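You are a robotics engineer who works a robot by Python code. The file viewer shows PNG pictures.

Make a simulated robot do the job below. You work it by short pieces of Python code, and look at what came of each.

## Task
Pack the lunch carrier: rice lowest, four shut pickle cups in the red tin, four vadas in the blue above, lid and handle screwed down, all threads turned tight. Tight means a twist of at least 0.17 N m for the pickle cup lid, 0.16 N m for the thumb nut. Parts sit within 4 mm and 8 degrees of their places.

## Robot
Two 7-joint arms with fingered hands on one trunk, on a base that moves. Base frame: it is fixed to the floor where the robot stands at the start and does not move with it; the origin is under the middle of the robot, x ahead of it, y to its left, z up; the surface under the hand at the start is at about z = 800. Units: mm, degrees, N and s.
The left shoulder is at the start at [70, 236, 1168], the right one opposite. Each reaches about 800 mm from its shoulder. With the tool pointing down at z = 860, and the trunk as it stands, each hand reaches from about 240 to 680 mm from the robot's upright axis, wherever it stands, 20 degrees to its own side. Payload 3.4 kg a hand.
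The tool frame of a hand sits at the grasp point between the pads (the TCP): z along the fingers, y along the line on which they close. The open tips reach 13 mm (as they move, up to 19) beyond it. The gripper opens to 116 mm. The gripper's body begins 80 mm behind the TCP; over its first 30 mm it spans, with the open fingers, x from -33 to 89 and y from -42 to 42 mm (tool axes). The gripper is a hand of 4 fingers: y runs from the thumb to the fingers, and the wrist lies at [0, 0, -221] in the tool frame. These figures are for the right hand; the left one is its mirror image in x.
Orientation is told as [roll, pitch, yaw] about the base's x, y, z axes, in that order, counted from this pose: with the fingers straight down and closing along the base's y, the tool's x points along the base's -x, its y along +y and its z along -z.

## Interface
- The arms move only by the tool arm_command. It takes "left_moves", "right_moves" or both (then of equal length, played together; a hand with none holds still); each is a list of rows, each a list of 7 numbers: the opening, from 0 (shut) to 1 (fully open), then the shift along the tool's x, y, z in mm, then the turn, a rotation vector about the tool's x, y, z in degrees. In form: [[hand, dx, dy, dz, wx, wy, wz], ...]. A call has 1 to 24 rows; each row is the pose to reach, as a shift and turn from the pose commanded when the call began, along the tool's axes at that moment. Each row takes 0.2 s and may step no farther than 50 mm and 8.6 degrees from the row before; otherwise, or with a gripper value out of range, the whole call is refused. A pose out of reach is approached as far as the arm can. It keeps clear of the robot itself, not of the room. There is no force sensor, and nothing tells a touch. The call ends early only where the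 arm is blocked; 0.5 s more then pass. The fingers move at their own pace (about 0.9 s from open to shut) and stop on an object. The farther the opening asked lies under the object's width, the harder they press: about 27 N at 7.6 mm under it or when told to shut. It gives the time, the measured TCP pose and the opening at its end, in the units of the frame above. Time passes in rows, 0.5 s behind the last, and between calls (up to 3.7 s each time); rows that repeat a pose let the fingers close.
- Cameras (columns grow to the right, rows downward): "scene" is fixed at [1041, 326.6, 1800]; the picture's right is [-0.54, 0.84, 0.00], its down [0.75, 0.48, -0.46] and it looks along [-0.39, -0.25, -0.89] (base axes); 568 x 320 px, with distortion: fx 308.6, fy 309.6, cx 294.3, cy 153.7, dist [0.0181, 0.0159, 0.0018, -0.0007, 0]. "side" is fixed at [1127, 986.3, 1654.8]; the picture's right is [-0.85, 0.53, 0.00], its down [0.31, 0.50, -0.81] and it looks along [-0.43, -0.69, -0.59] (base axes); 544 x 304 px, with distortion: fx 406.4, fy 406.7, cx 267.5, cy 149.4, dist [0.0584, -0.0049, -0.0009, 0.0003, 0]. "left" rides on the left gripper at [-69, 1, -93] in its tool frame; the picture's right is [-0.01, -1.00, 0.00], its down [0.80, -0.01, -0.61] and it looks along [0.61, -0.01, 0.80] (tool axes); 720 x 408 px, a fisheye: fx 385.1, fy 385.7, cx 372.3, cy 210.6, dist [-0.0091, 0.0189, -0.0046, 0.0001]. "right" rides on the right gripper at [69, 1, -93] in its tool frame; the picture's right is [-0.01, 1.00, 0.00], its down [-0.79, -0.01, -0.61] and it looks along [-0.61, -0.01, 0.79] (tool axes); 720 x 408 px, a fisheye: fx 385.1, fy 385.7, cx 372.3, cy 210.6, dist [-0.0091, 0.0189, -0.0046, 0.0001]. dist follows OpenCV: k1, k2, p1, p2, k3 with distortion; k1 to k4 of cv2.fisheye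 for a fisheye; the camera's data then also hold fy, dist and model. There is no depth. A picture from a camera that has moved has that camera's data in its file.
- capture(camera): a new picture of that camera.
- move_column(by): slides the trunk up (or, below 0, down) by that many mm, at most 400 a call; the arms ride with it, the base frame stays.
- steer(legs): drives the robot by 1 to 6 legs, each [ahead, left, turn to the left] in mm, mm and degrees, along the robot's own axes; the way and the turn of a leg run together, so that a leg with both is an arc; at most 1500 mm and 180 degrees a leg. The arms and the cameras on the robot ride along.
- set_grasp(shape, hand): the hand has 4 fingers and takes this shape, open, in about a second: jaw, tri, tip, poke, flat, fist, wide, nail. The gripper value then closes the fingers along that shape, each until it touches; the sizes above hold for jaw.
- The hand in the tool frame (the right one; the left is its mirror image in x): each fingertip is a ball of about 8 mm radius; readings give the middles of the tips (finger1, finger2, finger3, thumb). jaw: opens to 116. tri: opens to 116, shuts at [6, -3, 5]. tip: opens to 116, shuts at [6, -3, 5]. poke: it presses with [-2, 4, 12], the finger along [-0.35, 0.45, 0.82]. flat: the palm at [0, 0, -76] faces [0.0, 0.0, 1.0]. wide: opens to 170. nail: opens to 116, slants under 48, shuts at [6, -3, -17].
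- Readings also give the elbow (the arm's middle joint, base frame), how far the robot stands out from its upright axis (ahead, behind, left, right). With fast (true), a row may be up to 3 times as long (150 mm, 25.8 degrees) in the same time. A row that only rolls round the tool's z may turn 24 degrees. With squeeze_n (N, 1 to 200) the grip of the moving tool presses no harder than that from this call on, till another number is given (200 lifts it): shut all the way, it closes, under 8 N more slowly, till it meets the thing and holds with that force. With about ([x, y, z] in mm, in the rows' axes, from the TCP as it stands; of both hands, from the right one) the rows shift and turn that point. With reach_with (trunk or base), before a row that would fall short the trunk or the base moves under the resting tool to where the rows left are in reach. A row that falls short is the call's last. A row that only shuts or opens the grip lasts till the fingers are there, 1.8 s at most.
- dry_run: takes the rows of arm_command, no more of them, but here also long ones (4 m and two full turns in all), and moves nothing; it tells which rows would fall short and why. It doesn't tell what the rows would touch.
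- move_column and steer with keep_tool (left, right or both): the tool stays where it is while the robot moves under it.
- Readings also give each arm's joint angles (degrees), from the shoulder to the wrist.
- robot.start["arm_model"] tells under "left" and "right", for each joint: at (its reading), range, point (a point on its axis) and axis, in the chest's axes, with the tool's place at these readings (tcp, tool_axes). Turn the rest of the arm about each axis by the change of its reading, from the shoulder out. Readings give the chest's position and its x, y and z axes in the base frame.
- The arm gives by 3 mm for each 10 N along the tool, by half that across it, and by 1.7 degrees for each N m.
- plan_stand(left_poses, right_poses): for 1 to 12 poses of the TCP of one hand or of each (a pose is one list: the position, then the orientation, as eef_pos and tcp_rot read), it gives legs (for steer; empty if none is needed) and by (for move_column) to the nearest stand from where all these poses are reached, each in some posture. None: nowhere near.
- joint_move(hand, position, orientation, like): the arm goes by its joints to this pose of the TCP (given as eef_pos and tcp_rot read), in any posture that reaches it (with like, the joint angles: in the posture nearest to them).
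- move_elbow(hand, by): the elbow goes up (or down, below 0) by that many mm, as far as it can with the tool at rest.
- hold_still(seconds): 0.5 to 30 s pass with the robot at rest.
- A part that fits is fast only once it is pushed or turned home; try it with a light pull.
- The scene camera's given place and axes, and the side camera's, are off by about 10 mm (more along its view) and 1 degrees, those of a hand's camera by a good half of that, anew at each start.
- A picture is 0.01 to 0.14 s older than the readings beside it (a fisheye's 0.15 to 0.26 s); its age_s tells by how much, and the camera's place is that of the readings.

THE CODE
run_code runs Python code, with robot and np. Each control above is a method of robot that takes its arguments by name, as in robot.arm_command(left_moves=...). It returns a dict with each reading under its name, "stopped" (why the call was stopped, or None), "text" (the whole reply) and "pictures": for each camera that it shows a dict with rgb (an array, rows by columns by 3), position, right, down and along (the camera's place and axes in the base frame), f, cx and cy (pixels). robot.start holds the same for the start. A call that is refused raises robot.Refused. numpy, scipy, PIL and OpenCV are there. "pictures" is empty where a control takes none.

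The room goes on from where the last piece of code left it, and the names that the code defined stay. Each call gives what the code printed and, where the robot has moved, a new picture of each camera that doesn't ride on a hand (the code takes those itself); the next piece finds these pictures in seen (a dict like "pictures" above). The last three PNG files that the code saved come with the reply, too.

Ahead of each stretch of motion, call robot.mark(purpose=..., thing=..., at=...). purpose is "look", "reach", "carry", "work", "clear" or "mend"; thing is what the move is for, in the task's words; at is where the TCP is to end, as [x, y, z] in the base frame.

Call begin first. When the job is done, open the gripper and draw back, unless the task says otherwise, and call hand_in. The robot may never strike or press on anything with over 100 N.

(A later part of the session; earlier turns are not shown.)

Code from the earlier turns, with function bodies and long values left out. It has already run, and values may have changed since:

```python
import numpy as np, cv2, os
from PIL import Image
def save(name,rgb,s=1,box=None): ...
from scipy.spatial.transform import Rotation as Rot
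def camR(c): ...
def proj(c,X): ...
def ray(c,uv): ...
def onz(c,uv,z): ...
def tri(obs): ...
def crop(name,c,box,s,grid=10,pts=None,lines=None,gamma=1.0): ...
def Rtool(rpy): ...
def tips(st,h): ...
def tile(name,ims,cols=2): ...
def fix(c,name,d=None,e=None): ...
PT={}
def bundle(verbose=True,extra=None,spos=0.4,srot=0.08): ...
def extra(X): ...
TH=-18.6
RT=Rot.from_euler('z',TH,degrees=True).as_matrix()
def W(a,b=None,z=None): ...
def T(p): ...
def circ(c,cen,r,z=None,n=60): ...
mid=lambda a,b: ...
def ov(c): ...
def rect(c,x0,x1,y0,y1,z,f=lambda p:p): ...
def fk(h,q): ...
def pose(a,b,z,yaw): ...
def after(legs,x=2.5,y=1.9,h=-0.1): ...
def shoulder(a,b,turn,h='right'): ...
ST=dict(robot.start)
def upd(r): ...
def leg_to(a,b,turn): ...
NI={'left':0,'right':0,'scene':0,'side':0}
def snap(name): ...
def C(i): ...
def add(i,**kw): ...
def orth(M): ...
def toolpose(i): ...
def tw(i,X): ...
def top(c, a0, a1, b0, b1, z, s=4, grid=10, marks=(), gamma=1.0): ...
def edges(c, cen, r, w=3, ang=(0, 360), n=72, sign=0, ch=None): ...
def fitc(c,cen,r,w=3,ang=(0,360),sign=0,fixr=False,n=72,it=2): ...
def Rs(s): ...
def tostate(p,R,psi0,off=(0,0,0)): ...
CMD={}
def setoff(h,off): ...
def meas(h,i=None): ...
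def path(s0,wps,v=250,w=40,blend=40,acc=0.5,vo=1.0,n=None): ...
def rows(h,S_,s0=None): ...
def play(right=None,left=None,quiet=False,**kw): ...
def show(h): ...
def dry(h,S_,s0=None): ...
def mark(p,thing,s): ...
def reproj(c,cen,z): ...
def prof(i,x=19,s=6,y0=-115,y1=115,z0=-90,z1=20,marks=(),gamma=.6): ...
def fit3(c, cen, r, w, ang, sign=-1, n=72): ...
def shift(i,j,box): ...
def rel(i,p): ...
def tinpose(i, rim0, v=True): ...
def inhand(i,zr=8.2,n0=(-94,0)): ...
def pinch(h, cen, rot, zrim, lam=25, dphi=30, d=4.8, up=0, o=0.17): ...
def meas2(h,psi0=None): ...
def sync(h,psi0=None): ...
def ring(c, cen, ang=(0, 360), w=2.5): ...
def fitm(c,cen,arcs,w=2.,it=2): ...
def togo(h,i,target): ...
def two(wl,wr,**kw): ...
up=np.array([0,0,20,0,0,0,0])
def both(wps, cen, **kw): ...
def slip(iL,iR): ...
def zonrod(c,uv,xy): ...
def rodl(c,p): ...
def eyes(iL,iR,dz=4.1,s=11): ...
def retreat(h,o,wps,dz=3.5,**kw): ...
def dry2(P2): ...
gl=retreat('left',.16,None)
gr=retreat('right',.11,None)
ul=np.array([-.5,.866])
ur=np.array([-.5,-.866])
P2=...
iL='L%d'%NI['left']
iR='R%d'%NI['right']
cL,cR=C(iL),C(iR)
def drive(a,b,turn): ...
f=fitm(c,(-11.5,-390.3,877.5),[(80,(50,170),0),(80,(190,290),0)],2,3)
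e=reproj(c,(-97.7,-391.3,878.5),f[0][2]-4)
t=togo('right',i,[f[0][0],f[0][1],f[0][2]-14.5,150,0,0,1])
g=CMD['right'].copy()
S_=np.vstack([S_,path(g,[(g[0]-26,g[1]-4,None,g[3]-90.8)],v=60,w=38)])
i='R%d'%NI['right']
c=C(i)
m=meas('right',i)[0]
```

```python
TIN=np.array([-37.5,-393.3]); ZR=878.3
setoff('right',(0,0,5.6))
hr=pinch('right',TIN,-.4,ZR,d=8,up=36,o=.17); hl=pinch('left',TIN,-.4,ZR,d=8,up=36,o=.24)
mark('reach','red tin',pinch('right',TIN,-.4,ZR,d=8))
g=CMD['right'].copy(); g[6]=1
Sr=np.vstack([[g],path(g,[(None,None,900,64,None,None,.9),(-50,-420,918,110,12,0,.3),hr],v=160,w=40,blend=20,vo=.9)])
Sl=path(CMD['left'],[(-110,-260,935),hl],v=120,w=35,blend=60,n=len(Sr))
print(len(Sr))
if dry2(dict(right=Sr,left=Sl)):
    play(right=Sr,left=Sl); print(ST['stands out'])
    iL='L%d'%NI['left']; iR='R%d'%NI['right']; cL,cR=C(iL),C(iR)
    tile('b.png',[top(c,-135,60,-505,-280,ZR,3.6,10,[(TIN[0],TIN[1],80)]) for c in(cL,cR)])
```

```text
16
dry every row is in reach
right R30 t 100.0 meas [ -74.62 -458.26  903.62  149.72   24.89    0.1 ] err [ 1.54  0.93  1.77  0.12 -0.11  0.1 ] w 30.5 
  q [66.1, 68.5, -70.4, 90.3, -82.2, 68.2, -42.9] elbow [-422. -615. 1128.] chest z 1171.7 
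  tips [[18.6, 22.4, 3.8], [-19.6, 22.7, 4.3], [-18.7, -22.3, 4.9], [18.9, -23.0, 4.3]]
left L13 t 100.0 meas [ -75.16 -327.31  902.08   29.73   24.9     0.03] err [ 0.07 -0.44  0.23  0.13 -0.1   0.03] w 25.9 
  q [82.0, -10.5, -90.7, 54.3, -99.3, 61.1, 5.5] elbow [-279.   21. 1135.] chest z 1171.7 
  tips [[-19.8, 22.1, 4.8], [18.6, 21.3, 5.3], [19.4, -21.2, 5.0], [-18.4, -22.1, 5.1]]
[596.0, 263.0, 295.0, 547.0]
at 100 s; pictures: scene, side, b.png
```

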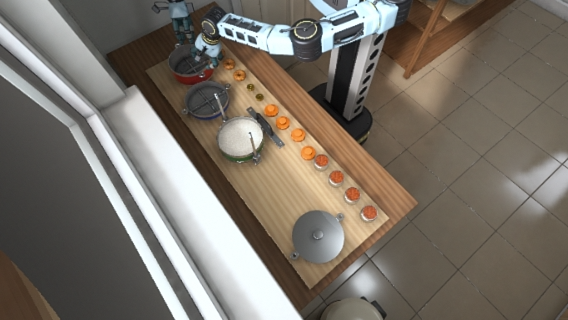

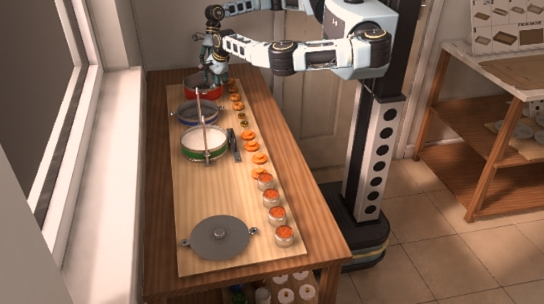

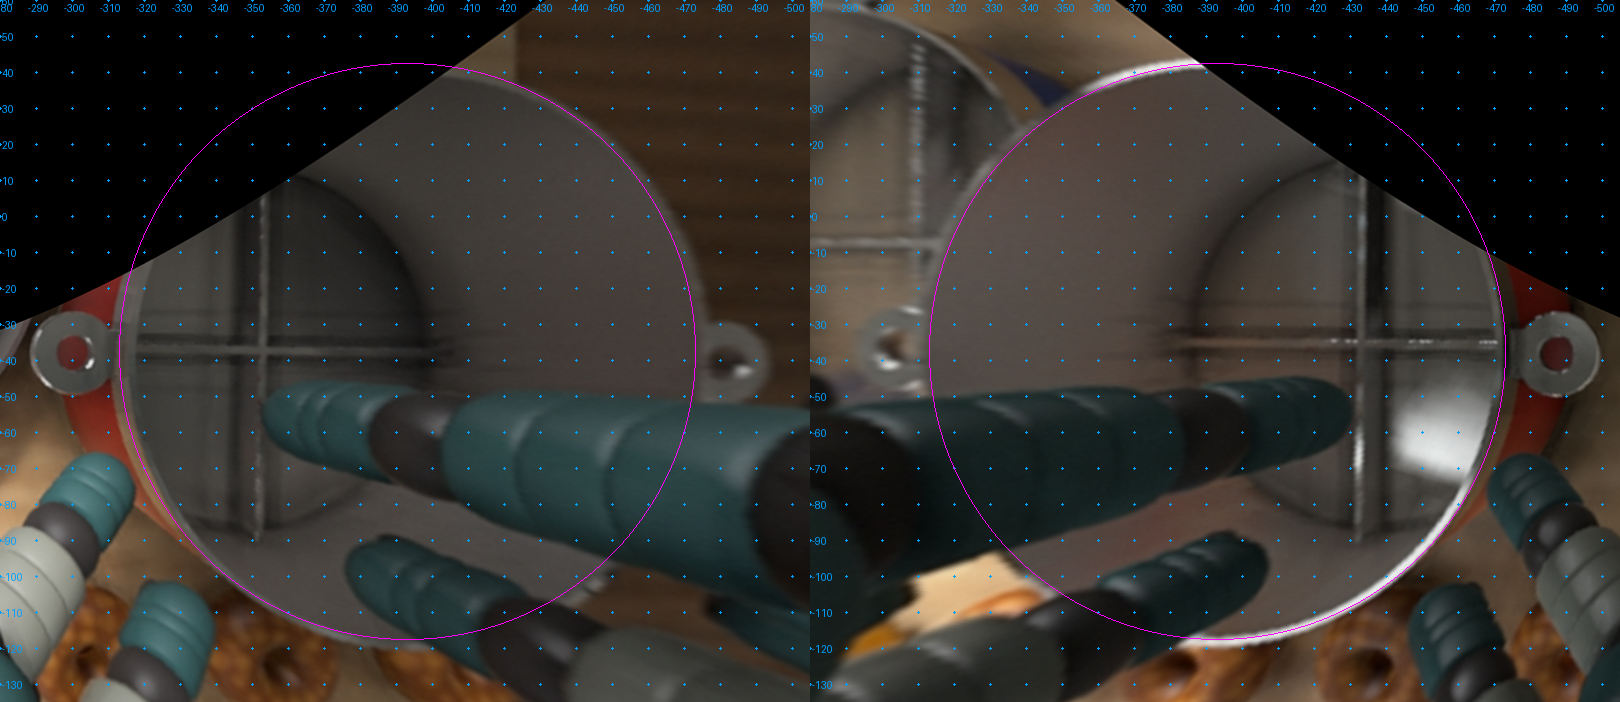

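```python
fL=fitm(cL,(-39.3,-392.7,880.2),[(78,(76,110),-1),(80,(-75,-15),-1),(80,(150,185),0)],1.5); fR=fitm(cR,(-38.2,-393.7,879.7),[(80,(215,255),-1),(80,(5,60),-1),(80,(175,200),-1)],1.5); print(fL,fR)
cl=np.array([-39.3,-392.7,880.2]); cr=np.array([-38.2,-393.7,879.7])
if np.linalg.norm(fL[0]-cl)<2: cl=(cl+fL[0])/2
if np.linalg.norm(fR[0]-cr)<2: cr=(cr+fR[0])/2
def grab(cl,cr,rot,d):
    tl=togo('left',iL,pinch('left',cl,rot,cl[2],d=d,o=.2)); tr=togo('right',iR,pinch('right',cr,rot,cr[2],d=d,o=.14)); print(tl,tr)
    P2=two([tl+up,tl],[tr+up,tr],v=70,blend=10,acc=.4)
    for h in P2:
        g=P2[h][-1].copy(); g[6]=0; P2[h]=np.vstack([P2[h],g,g])
    play(**P2)
grab(cl,cr,-.2,8)
GL0='L%d'%NI['left']; GR0='R%d'%NI['right']
mark('carry','red tin',pinch('right',(0,0),0,926,d=8))
CEN=(CMD['left'][:2]+CMD['right'][:2])/2+[38.2,0]; print(CEN)
play(**both([(0,0,14)],CEN,v=30,acc=.4))
iL='L%d'%NI['left']; iR='R%d'%NI['right']; slip(iL,iR)
tile('a.png',[Image.fromarray(C(i)['rgb']).resize((1080,612),Image.BICUBIC) for i in(iL,iR)],1)
```

```text
(array([ -39.23, -393.65,  880.04]), 0.13, 115) (array([ -37.78, -393.37,  880.71]), 0.09, 116)
[ -77.31 -326.44  867.45   29.67   25.1    -0.03    0.2 ] [ -77.96 -460.5   865.99  149.68   25.11   -0.1     0.14]
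right R31 t 103.0 meas [ -76.95 -459.06  866.75  149.65   24.67    0.19] err [ 1.01  1.44  0.76 -0.04 -0.44  0.29] w 1.5 
  q [62.5, 67.6, -71.7, 88.8, -83.3, 63.9, -44.5] elbow [-422. -615. 1120.] chest z 1171.7 
  tips [[19.4, 7.7, 2.5], [-19.0, 5.6, 2.7], [-18.5, -5.6, 4.5], [18.1, -5.4, 4.4]]
left L14 t 103.0 meas [ -77.83 -326.99  866.75   29.43   24.74    0.03] err [-0.52 -0.55 -0.69 -0.23 -0.37  0.06] w 2.6 
  q [78.6, -11.4, -92.7, 52.1, -100.6, 58.0, 4.5] elbow [-283.   17. 1119.] chest z 1171.7 
  tips [[-18.4, 4.5, 2.9], [18.0, 4.9, 4.1], [19.2, -8.8, 4.6], [-17.9, -8.3, 4.0]]
[ -39.43 -393.47]
right R32 t 104.6 meas [ -77.19 -460.06  880.34  149.77   24.94    0.03] err [ 0.76  0.43  0.35  0.08 -0.17  0.13] w 1.7 
  q [63.5, 68.1, -70.9, 89.3, -82.5, 65.5, -44.4] elbow [-424. -617. 1121.] chest z 1171.7 
  tips [[19.4, 7.7, 2.5], [-19.0, 5.6, 2.7], [-18.5, -5.6, 4.5], [18.1, -5.4, 4.4]]
left L15 t 104.6 meas [ -76.04 -327.45  879.42   29.37   24.59   -0.  ] err [ 1.27 -1.02 -2.03 -0.29 -0.51  0.03] w 3.2 
  q [80.0, -11.2, -92.0, 52.9, -100.0, 59.4, 4.9] elbow [-283.   20. 1126.] chest z 1171.7 
  tips [[-18.4, 4.5, 2.9], [18.8, 4.3, 3.4], [18.9, -8.3, 3.9], [-17.9, -8.3, 4.0]]
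L15 [(array([-0.77,  3.55], dtype=float32), 0.946), (array([ 4.28, -0.89], dtype=float32), 0.896), (array([ 34.06, -26.18], dtype=float32), 0.991)]
R32 [(array([-1.15,  0.9 ], dtype=float32), 0.99), (array([-1.76,  0.31], dtype=float32), 0.944), 'fail']
at 105 s; pictures: scene, side, a.png
```

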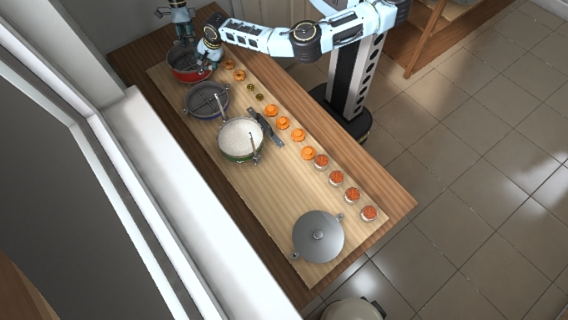

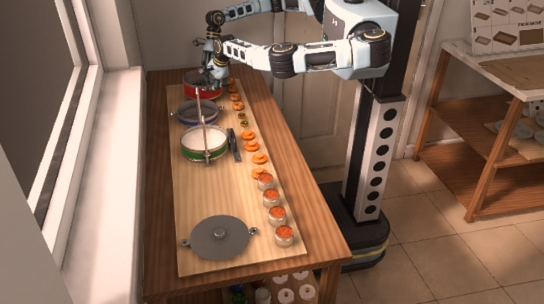

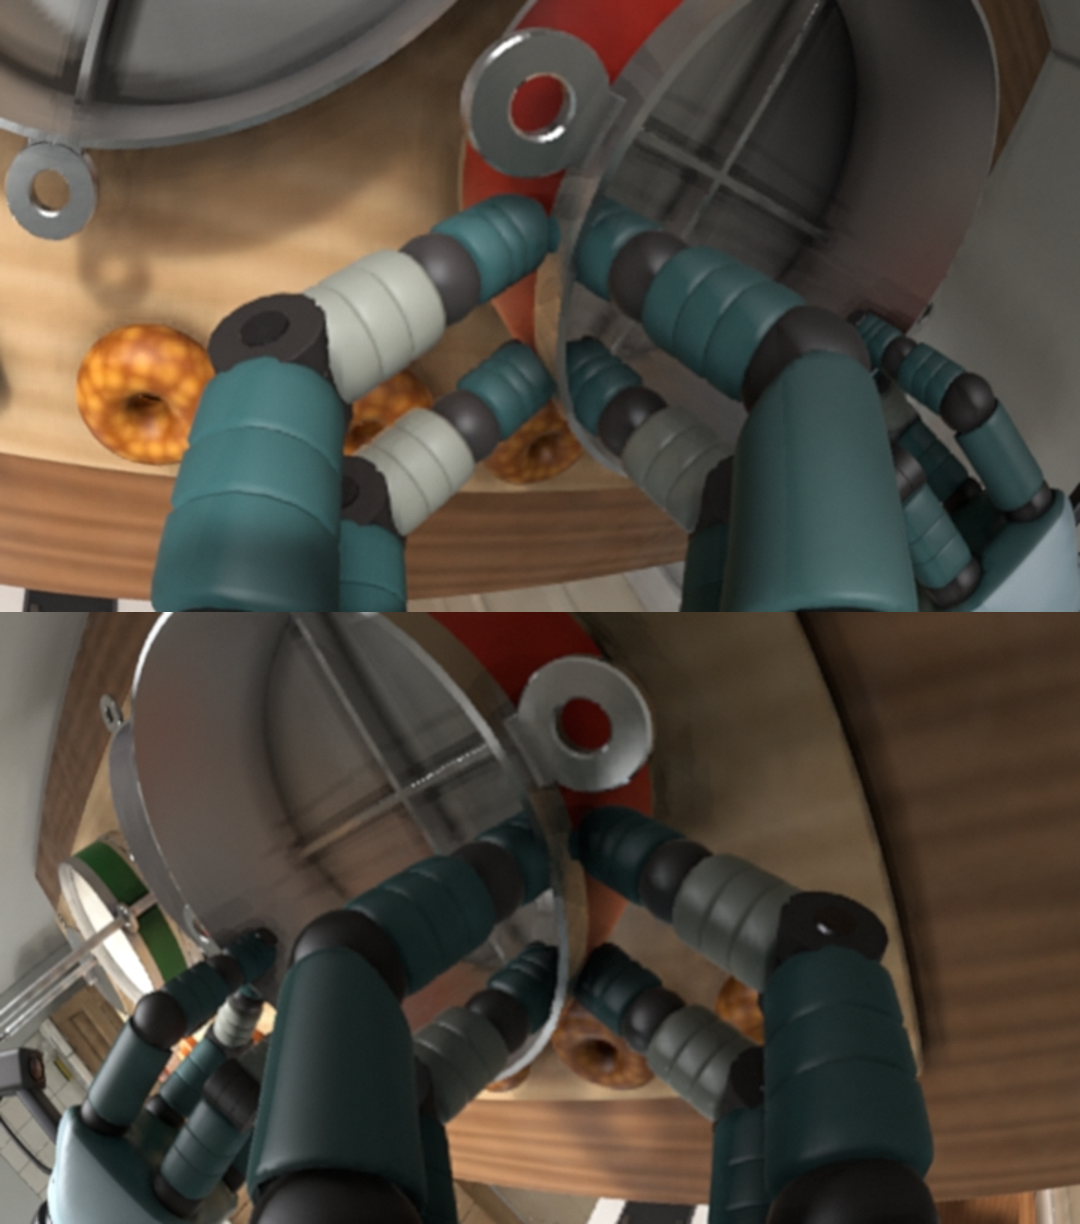

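```python
P2=both([(0,10,190,0),(38,394,190,.2),(38,394,132,.2)],CEN,v=170,blend=[85,25],acc=.7); print(len(P2['left']))
if dry2(P2):
    play(**P2)
    iL='L%d'%NI['left']; iR='R%d'%NI['right']; cL,cR=C(iL),C(iR)
    zl=meas('left',iL)[0][2]+8; zr=meas('right',iR)[0][2]+8; print(zl,zr)
    tile('b.png',[top(cL,-22,22,71,125,zl,13,5),top(cR,-22,22,-125,-71,zr,13,5),top(cL,-22,22,71,125,981,13,5),top(cR,-22,22,-125,-71,981,13,5)])
    tile('a.png',[Image.fromarray(C(i)['rgb']).resize((1080,612),Image.BICUBIC) for i in(iL,iR)],1)
```

```text
21
dry every row is in reach
right R33 t 109.8 meas [ -38.12  -63.05 1012.05  149.89   24.69    0.12] err [ 1.6   3.59  0.06  0.   -0.41  0.23] w 1.5 
  q [87.6, 9.9, -77.6, 71.0, -96.6, 75.8, 0.3] elbow [-268. -392. 1165.] chest z 1172.3 
  tips [[19.4, 7.7, 2.5], [-19.0, 5.6, 2.7], [-18.5, -5.6, 4.5], [18.1, -5.4, 4.4]]
left L16 t 109.8 meas [ -40.23   69.28 1013.27   29.99   24.96    0.24] err [-0.69  1.85 -0.18  0.12 -0.14  0.27] w 3.2 
  q [84.2, 52.5, -73.6, 88.8, -83.6, 78.9, -24.5] elbow [-351.  300. 1162.] chest z 1172.3 
  tips [[-18.8, 3.7, 3.3], [18.8, 4.3, 3.4], [18.9, -8.3, 3.9], [-17.9, -8.3, 4.0]]
1021.2713316638818 1020.0503931025951
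at 110 s; pictures: scene, side, b.png, a.png
```

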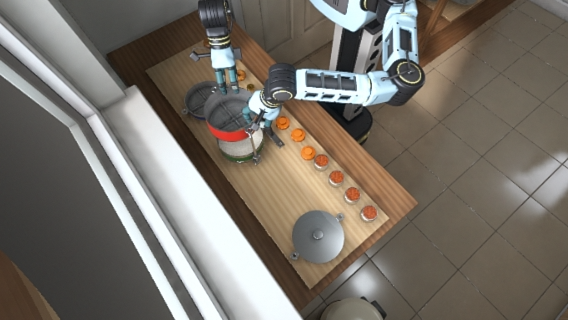

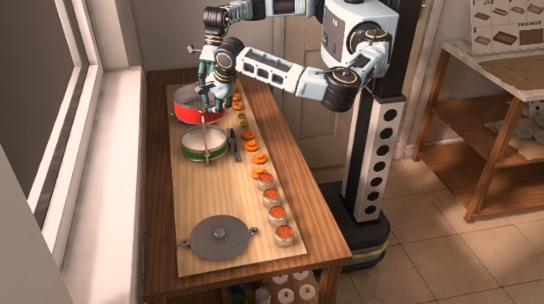

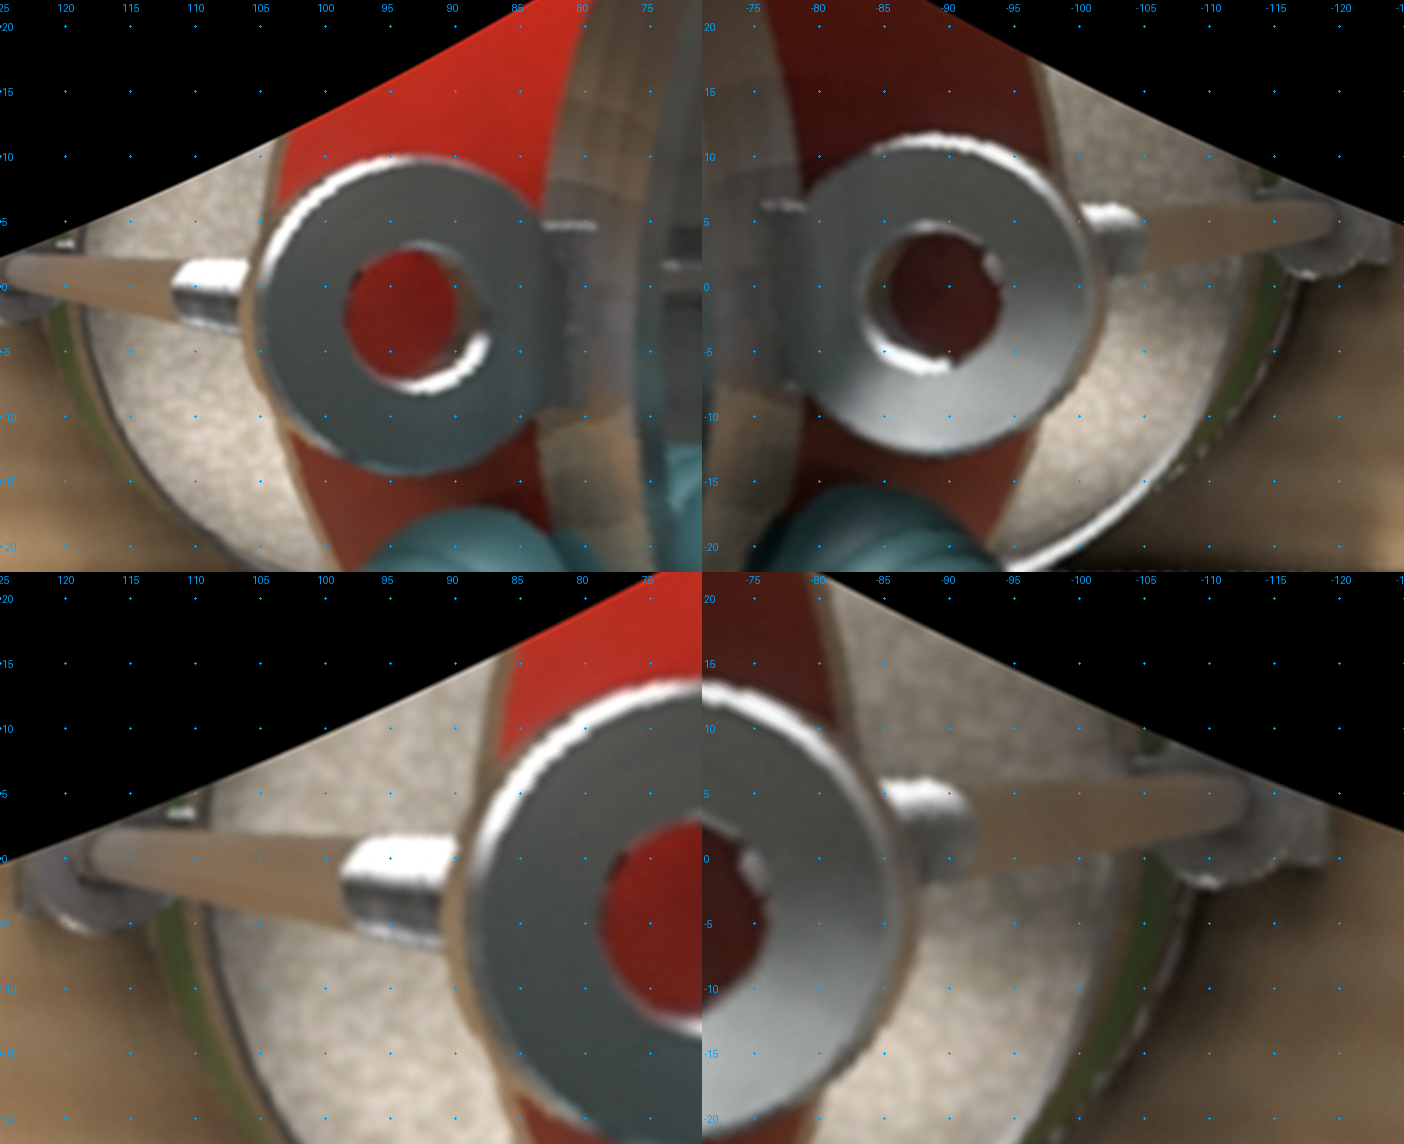

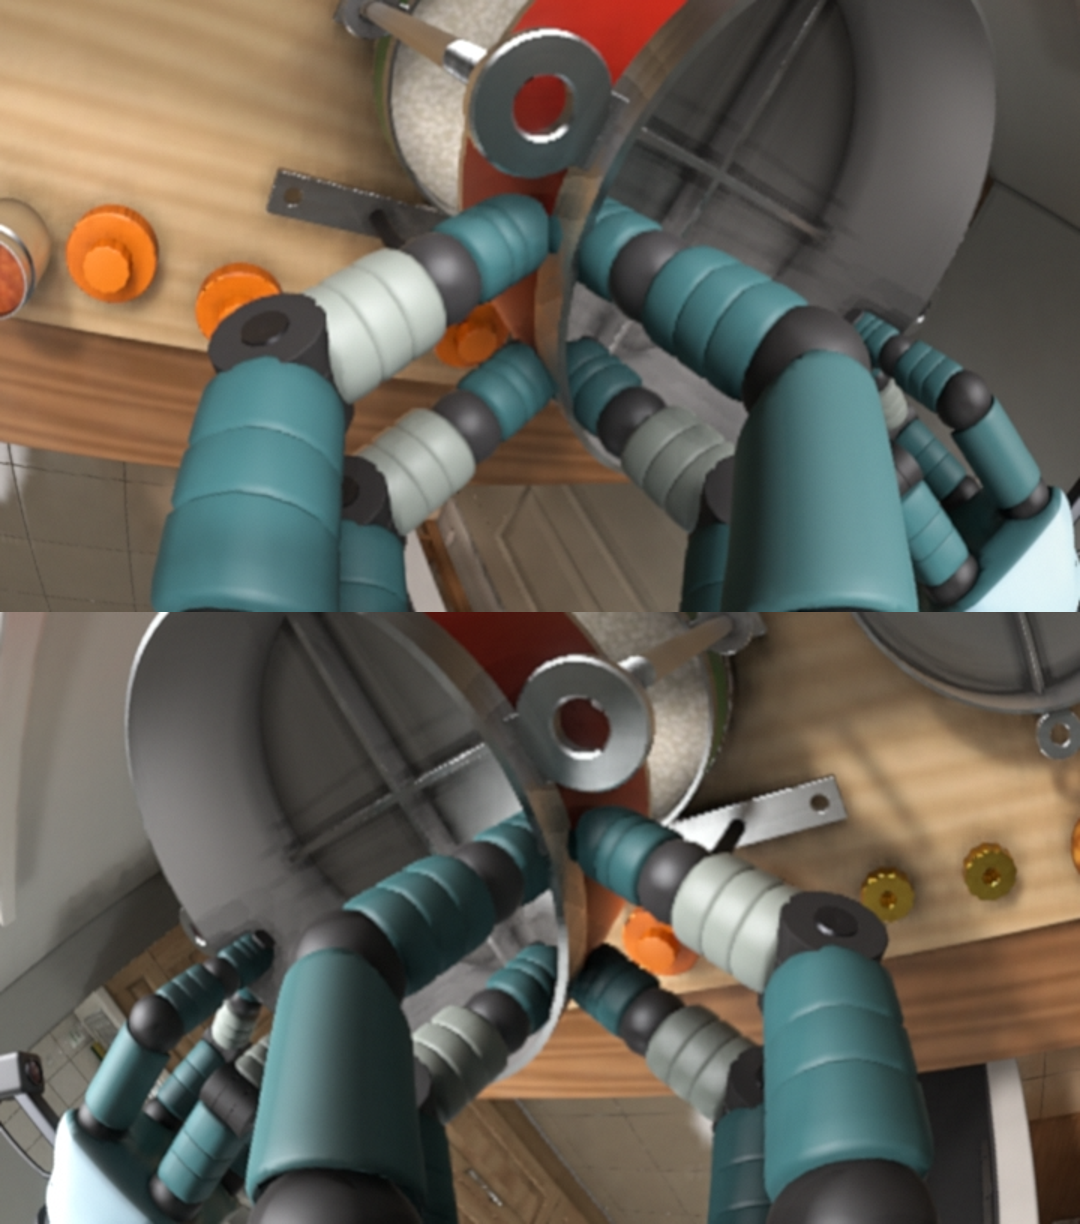

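```python
CEN=np.array([-1.,.5])
play(**both([(1.15,1.6,-6,.7),(1.15,1.6,-13,.7)],CEN,v=25,blend=3))
iL='L%d'%NI['left']; iR='R%d'%NI['right']; cL,cR=C(iL),C(iR)
def view4(dl,dr,zrod=1003.3):
    zl=meas('left',iL)[0][2]+dl; zr=meas('right',iR)[0][2]+dr; print(zl,zr); cL,cR=C(iL),C(iR)
    tile('b.png',[top(cL,-20,20,73,113,zl,14,5),top(cR,-20,20,-111,-71,zr,14,5),top(cL,-20,20,73,113,zrod,14,5),top(cR,-20,20,-111,-71,zrod,14,5)])
view4(9.7,11.3)
```

```text
right R34 t 111.6 meas [-36.09 -61.83 998.66 150.6   24.92   0.08] err [ 1.66  3.67 -0.33  0.02 -0.19  0.19] w 1.6 
  q [86.3, 9.5, -78.1, 70.1, -97.1, 74.3, -1.2] elbow [-268. -388. 1161.] chest z 1172.3 
  tips [[19.4, 7.7, 2.5], [-19.0, 5.6, 2.7], [-18.5, -5.6, 4.5], [19.2, -7.2, 3.9]]
left L17 t 111.6 meas [ -40.31   69.64 1000.73   30.53   24.9    -0.19] err [-1.11  1.09  0.28 -0.04 -0.2  -0.16] w 2.9 
  q [82.9, 53.1, -74.0, 89.5, -84.6, 77.3, -24.3] elbow [-358.  302. 1157.] chest z 1172.3 
  tips [[-19.1, 4.6, 3.0], [18.8, 4.3, 3.4], [18.9, -8.3, 3.9], [-17.9, -8.3, 4.0]]
1010.4279627487689 1009.9631163093176
at 112 s; pictures: scene, side, b.png
```

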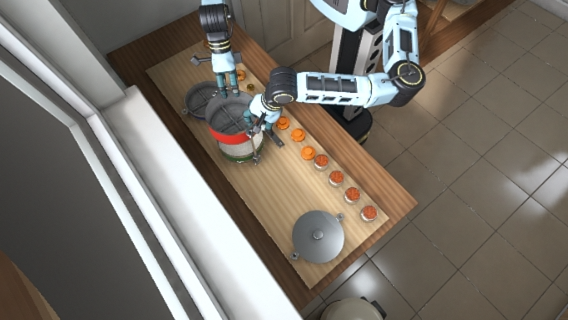

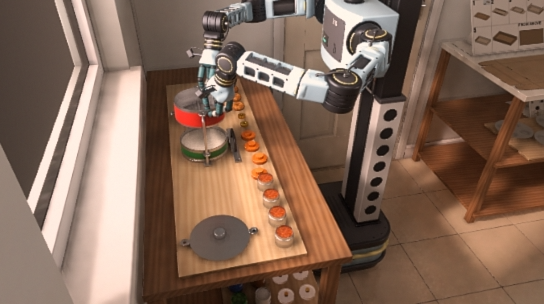

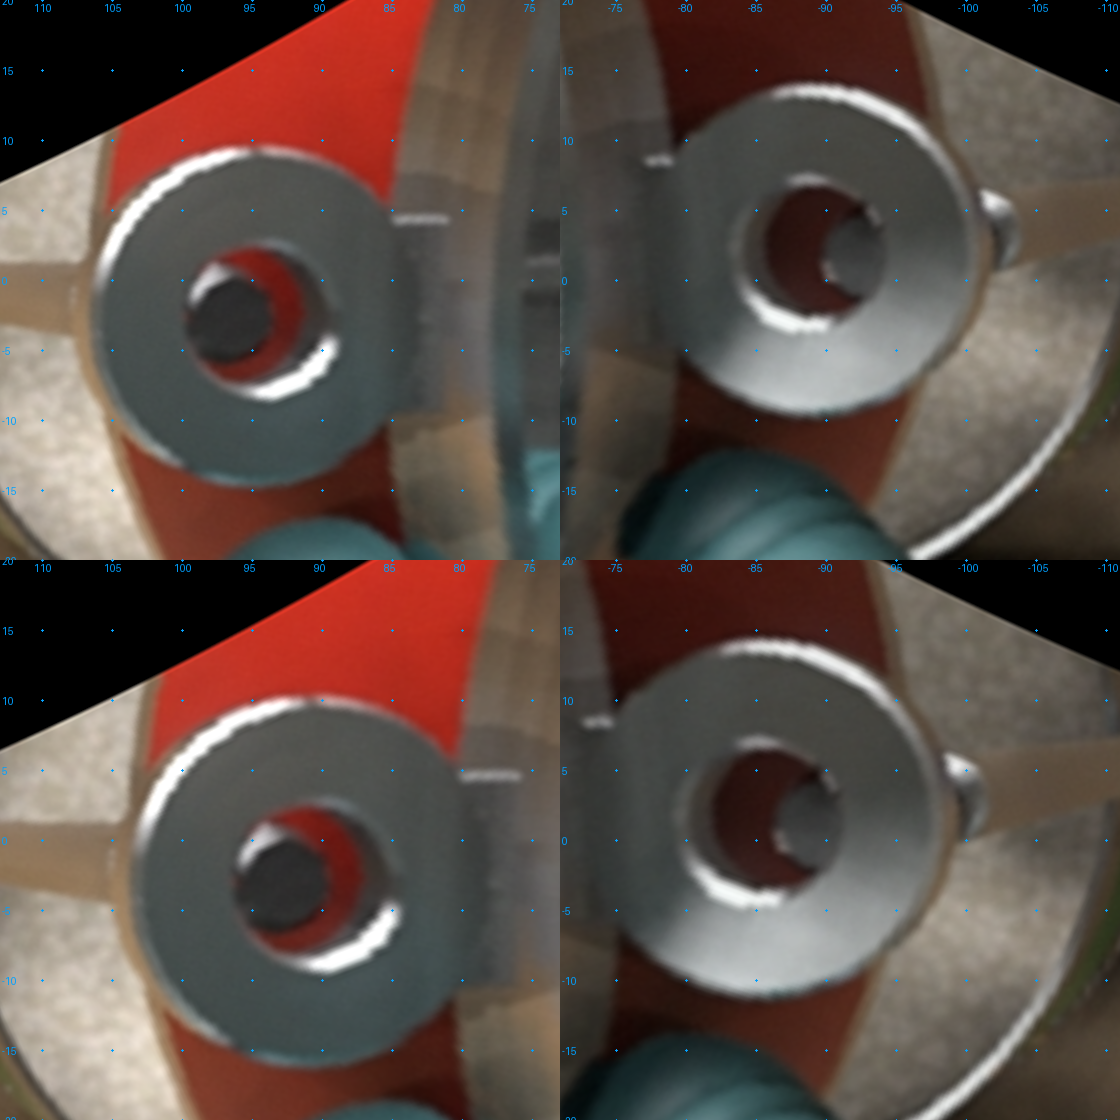

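```python
play(**both([(-.8,-1.1,-1.5,0),(-.8,-1.1,-15,0)],CEN,v=20,blend=.7))
iL='L%d'%NI['left']; iR='R%d'%NI['right']; cL,cR=C(iL),C(iR)
zl=meas('left',iL)[0][2]+13.7; zr=meas('right',iR)[0][2]+15.3
tile('a.png',[top(cL,-100,100,-110,110,zl,3.6,10,[(-2.5,1,80)]),top(cR,-100,100,-110,110,zr,3.6,10,[(1,3,80)])])
zf=57
tile('b.png',[top(cL,-40,40,-40,40,zl-zf,7,10),top(cR,-40,40,-40,40,zr-zf,7,10)]+[top(cL,-20,20,73,113,zl-4,14,5),top(cR,-20,20,-111,-71,zr-4,14,5)])
```

```text
right R35 t 113.7 meas [-37.74 -63.27 985.28 150.77  24.87   0.13] err [ 0.81  3.33  1.28  0.19 -0.24  0.23] w 1.6 
  q [85.0, 10.0, -78.9, 70.8, -97.9, 73.0, -1.0] elbow [-268. -393. 1151.] chest z 1172.3 
  tips [[19.4, 7.7, 2.5], [-19.0, 5.6, 2.7], [-18.5, -5.6, 4.5], [19.7, -5.7, 4.3]]
left L18 t 113.7 meas [-39.78  67.77 986.77  30.79  25.07  -0.01] err [ 0.22  0.31  1.32  0.23 -0.03  0.03] w 3.1 
  q [81.3, 53.3, -74.5, 89.9, -85.3, 75.4, -24.2] elbow [-357.  301. 1152.] chest z 1172.3 
  tips [[-19.1, 4.6, 3.0], [18.8, 4.3, 3.4], [18.9, -8.3, 3.9], [-17.9, -8.3, 4.0]]
at 114 s; pictures: scene, side, a.png, b.png
```

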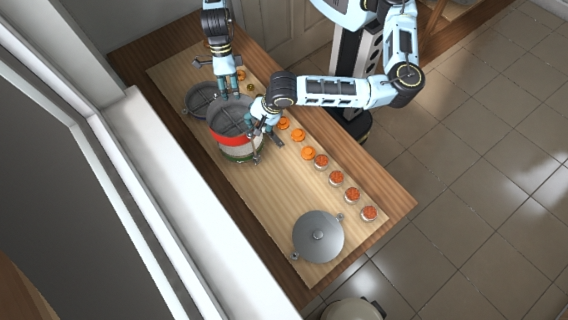

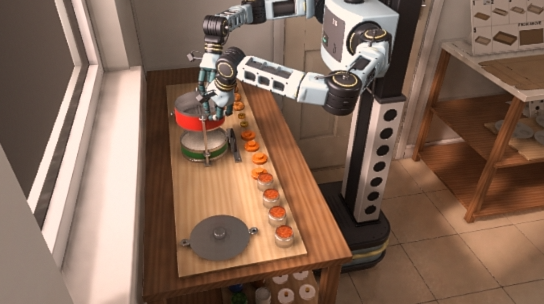

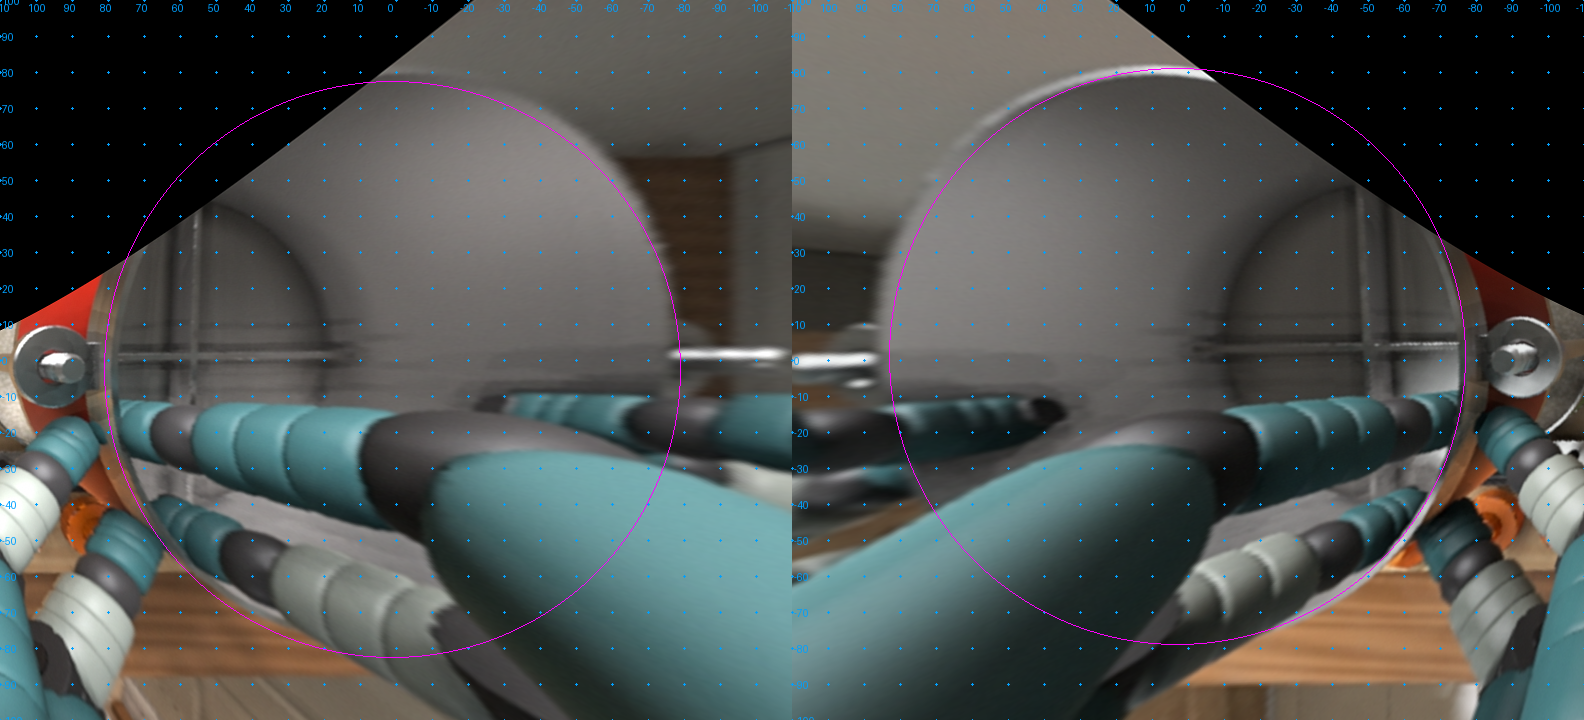

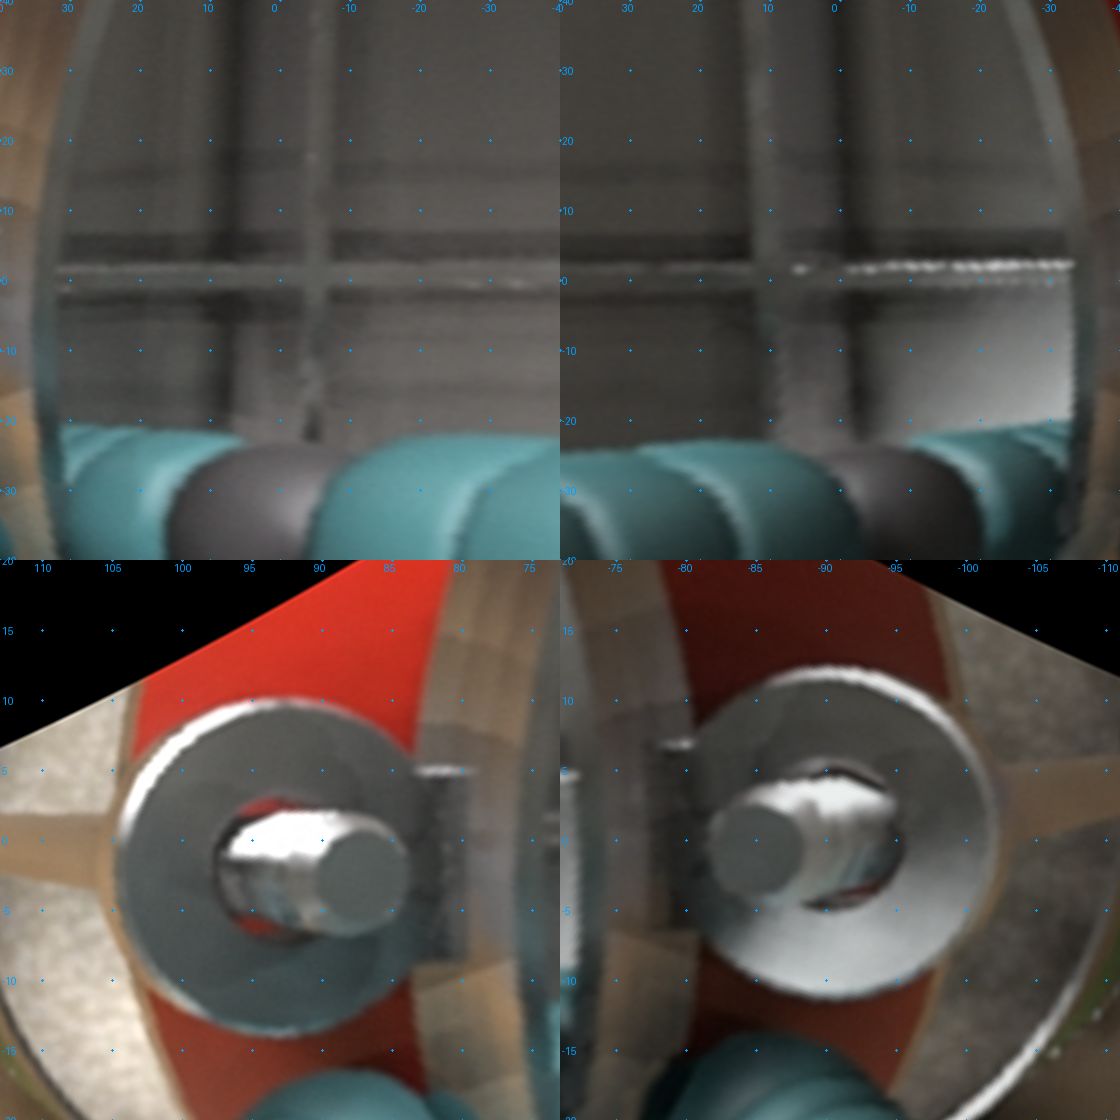

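```python
def both6(wps,cen,**kw):
    # rows of (da,db,dz,dyaw,pitch about +b) about the 3D point cen
    S_=path(np.zeros(7),[list(q)+[0]*(5-len(q)) for q in wps],**kw); out={}
    for h in('left','right'):
        g=CMD[h]; o=[]
        for s in S_:
            Rt=(Rot.from_euler('z',s[3],degrees=True)*Rot.from_euler('y',s[4],degrees=True)).as_matrix()
            p=cen+Rt@(g[:3]-cen)+s[:3]; o.append(np.r_[tostate(W(p),RT@Rt@RT.T@Rs(g),g[3]),g[6]])
        out[h]=np.array(o)
    return out
z0=(CMD['left'][2]+CMD['right'][2])/2
play(**both6([(0,0,-50,0,1.5),(0,0,-66,0,1.5)],np.array([-1,.5,z0+10.5]),v=55,acc=.5,blend=5))
iL='L%d'%NI['left']; iR='R%d'%NI['right']; tile('b.png',eyes(iL,iR,9.5))
play(**both([(0,0,-7.5)],CEN,v=12,acc=.4))
iL='L%d'%NI['left']; iR='R%d'%NI['right']
tile('a.png',[Image.fromarray(C(i)['rgb']).resize((1080,612),Image.BICUBIC) for i in(iL,iR)],1)
crop('c.png',C(snap('side')),(165,75,270,185),9,0)
```

```text
right R36 t 117.0 meas [-37.42 -65.68 919.59 150.17  24.17  -1.17] err [ 1.41  0.92  0.61 -0.12 -0.2   0.28] w 2.0 
  q [78.9, 9.9, -82.0, 69.0, -100.4, 67.3, -2.5] elbow [-271. -392. 1121.] chest z 1173.7 
  tips [[19.4, 7.7, 2.5], [-19.0, 5.6, 2.7], [-18.5, -5.6, 4.5], [19.7, -5.7, 4.3]]
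left L19 t 117.0 meas [-40.25  66.49 920.11  30.95  24.32   1.34] err [-0.   -0.96 -0.37  0.09 -0.01  0.04] w 3.1 
  q [76.2, 52.3, -78.6, 87.9, -86.9, 68.5, -26.4] elbow [-355.  298. 1133.] chest z 1173.7 
  tips [[-19.1, 4.6, 3.0], [18.8, 4.3, 3.4], [18.9, -8.0, 4.2], [-17.9, -8.3, 4.0]]
right R37 t 118.9 meas [-37.74 -64.86 916.11 150.13  24.34  -1.17] err [ 1.09  1.74  4.63 -0.16 -0.03  0.28] w 1.9 
  q [78.5, 9.7, -82.1, 68.5, -100.5, 66.9, -2.9] elbow [-273. -391. 1123.] chest z 1172.6 
  tips [[19.4, 7.7, 2.5], [-19.0, 5.6, 2.7], [-18.5, -5.6, 4.5], [19.7, -5.7, 4.3]]
left L20 t 118.9 meas [-40.9   66.26 914.81  30.92  24.4    1.46] err [-0.66 -1.19  1.84  0.07  0.07  0.16] w 2.9 
  q [75.6, 52.0, -78.7, 87.1, -86.9, 68.0, -27.0] elbow [-353.  298. 1132.] chest z 1172.6 
  tips [[-19.1, 4.6, 3.0], [18.8, 4.3, 3.4], [18.7, -9.0, 4.5], [-17.9, -8.3, 4.0]]
at 119 s; pictures: scene, side, b.png, a.png, c.png
```

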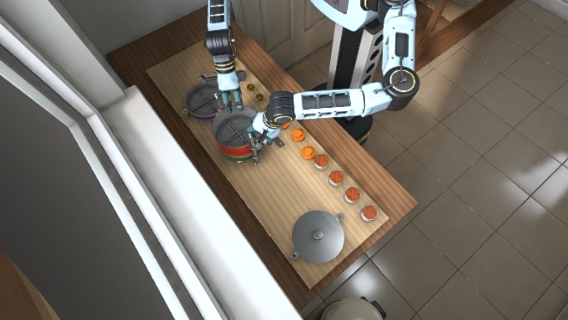

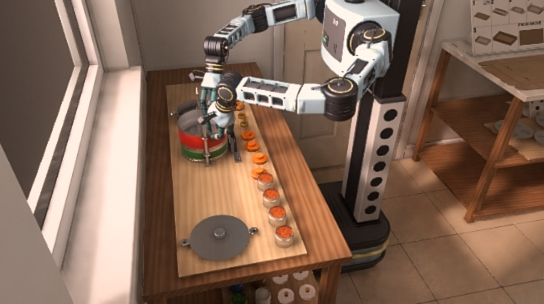

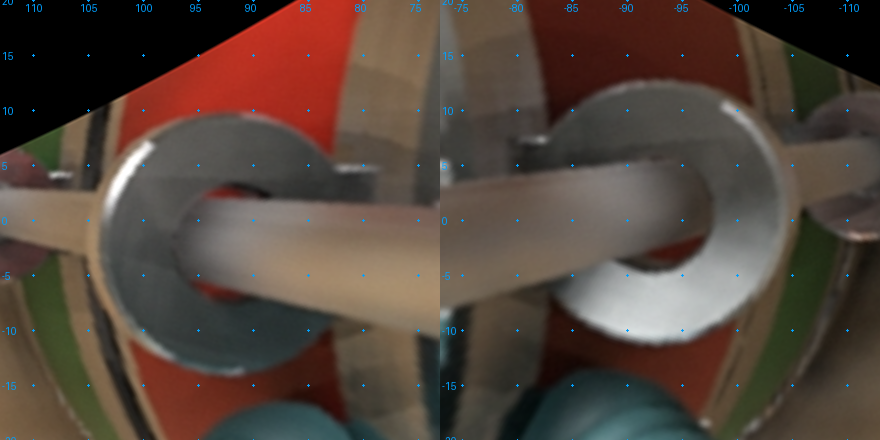

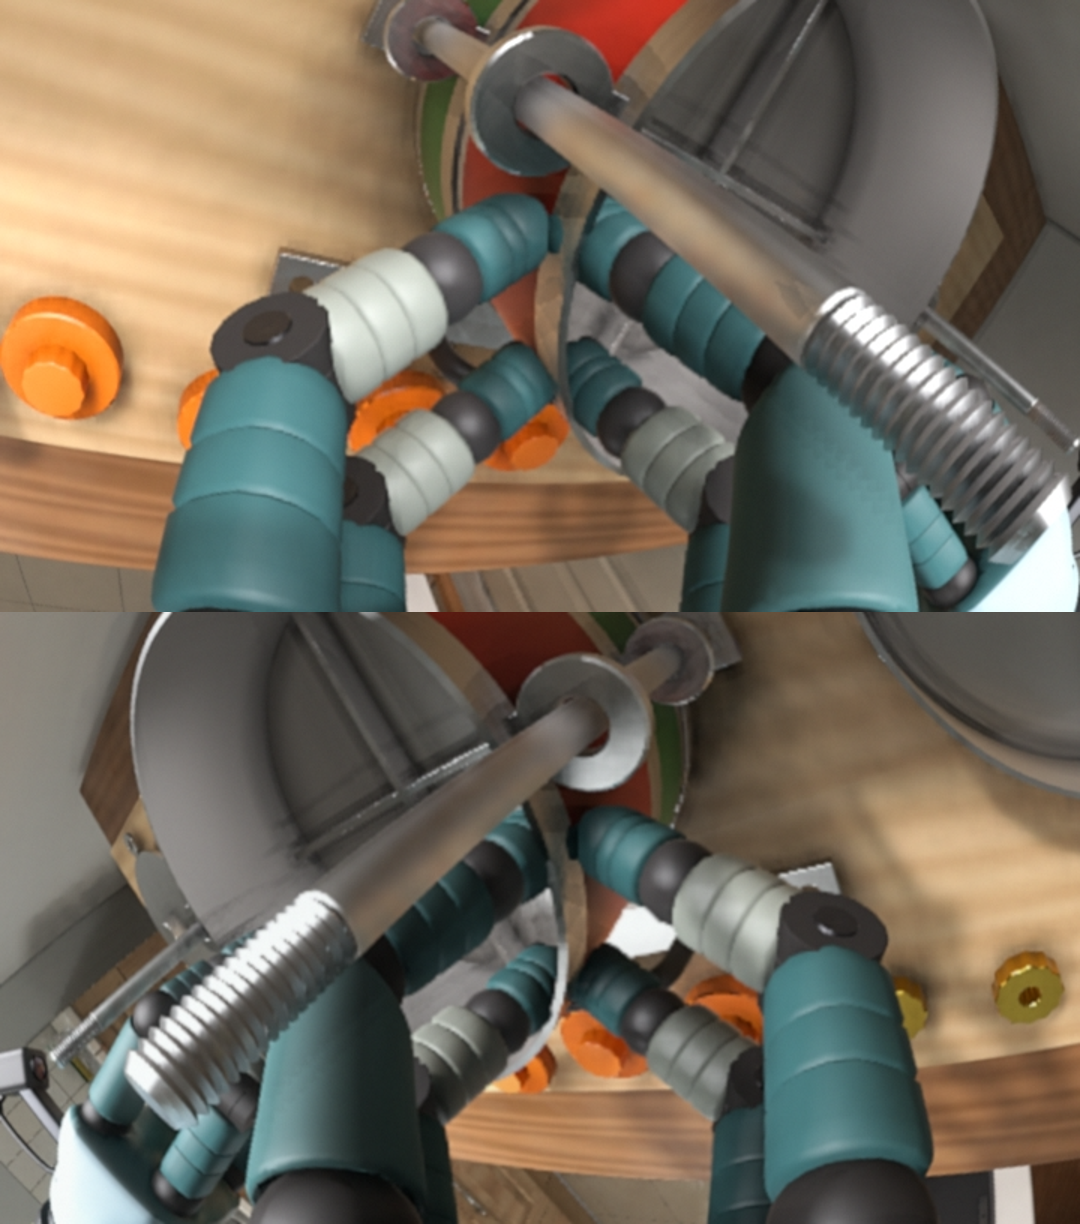

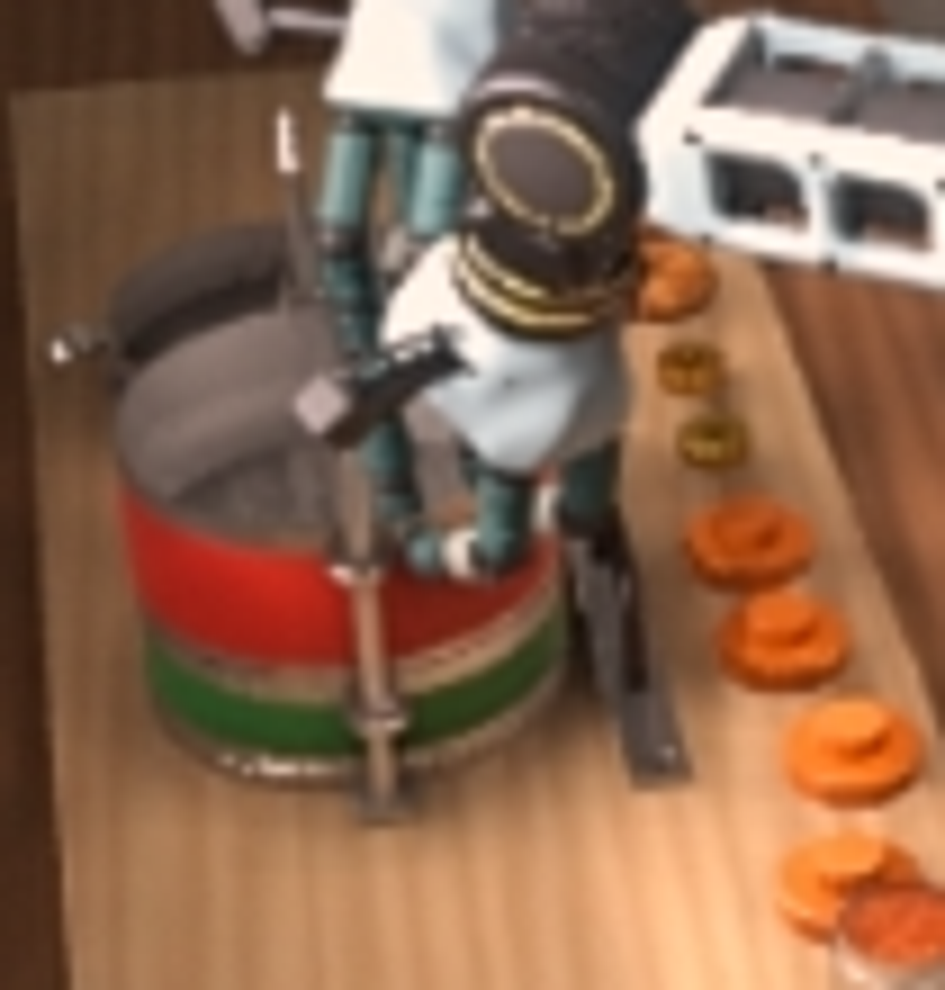

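```python
mark('clear','red tin',(-110,-130,985))
gl=retreat('left',.16,None,dz=1.5); gr=retreat('right',.11,None,dz=2.5)
play(left=[gl,gl],right=[gr,gr],quiet=True)
P2=two([(*(gl[:2]+ul*8),gl[2]+32),(*(gl[:2]+ul*35),gl[2]+60,None,None,None,.2)],[(*(gr[:2]+ur*8),gr[2]+32),(*(gr[:2]+ur*35),gr[2]+60,None,None,None,.2)],v=110,blend=15)
play(**P2)
iL='L%d'%NI['left']; iR='R%d'%NI['right']; cL,cR=C(iL),C(iR)
tile('b.png',[top(c,-100,100,-110,110,927.5,3.5,10,[(0,1,80)]) for c in(cL,cR)])
def cyl(c,p,specs): return [circ(c,p,r,z) for r,z in specs]
ims=[]
for i,box,n in[('L10',(0,260,110,390),'lid4'),('L9',(0,240,110,370),'lid4'),('R20',(600,240,710,370),'lid3'),('L20',(0,180,110,310),'lid4')]:
    ims.append(crop(None,C(i),box,6,10,lines=cyl(C(i),PT[n],[(11.5,832.5),(11.5,822.5),(25,822.5),(25,812)])))
tile('a.png',ims)
ims=[]
for i,box,n in[('L4',(20,260,160,408),'cup3'),('L4',(315,270,455,408),'cup1'),('R19',(320,270,460,408),'cup1'),('L5',(20,245,160,395),'cup3')]:
    ims.append(crop(None,C(i),box,5,10,lines=cyl(C(i),PT[n],[(22,850),(24.5,840),(24.5,812)])))
tile('c.png',ims)
```

```text
right R38 t 121.5 meas [-54.63 -95.83 974.25 150.63  24.35  -1.03] err [ 1.7   1.08  0.27  0.33 -0.01  0.42] w 33.2 
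  q [83.0, 17.9, -78.9, 80.2, -97.4, 73.1, 0.3] elbow [-275. -431. 1144.] chest z 1172.7 
  tips [[19.0, 24.7, 5.2], [-19.1, 25.7, 3.7], [-18.7, -24.8, 5.1], [17.8, -25.3, 5.2]]
left L21 t 121.5 meas [-57.3   97.45 974.24  30.98  24.38   1.42] err [ 0.45 -0.32 -0.23  0.13  0.04  0.12] w 23.0 
  q [79.9, 58.6, -75.0, 92.1, -82.9, 75.3, -27.3] elbow [-375.  318. 1149.] chest z 1172.7 
  tips [[-19.4, 18.9, 5.3], [19.4, 18.4, 3.9], [18.8, -20.3, 4.9], [-17.7, -18.5, 4.5]]
at 122 s; pictures: scene, side, b.png, a.png, c.png
```

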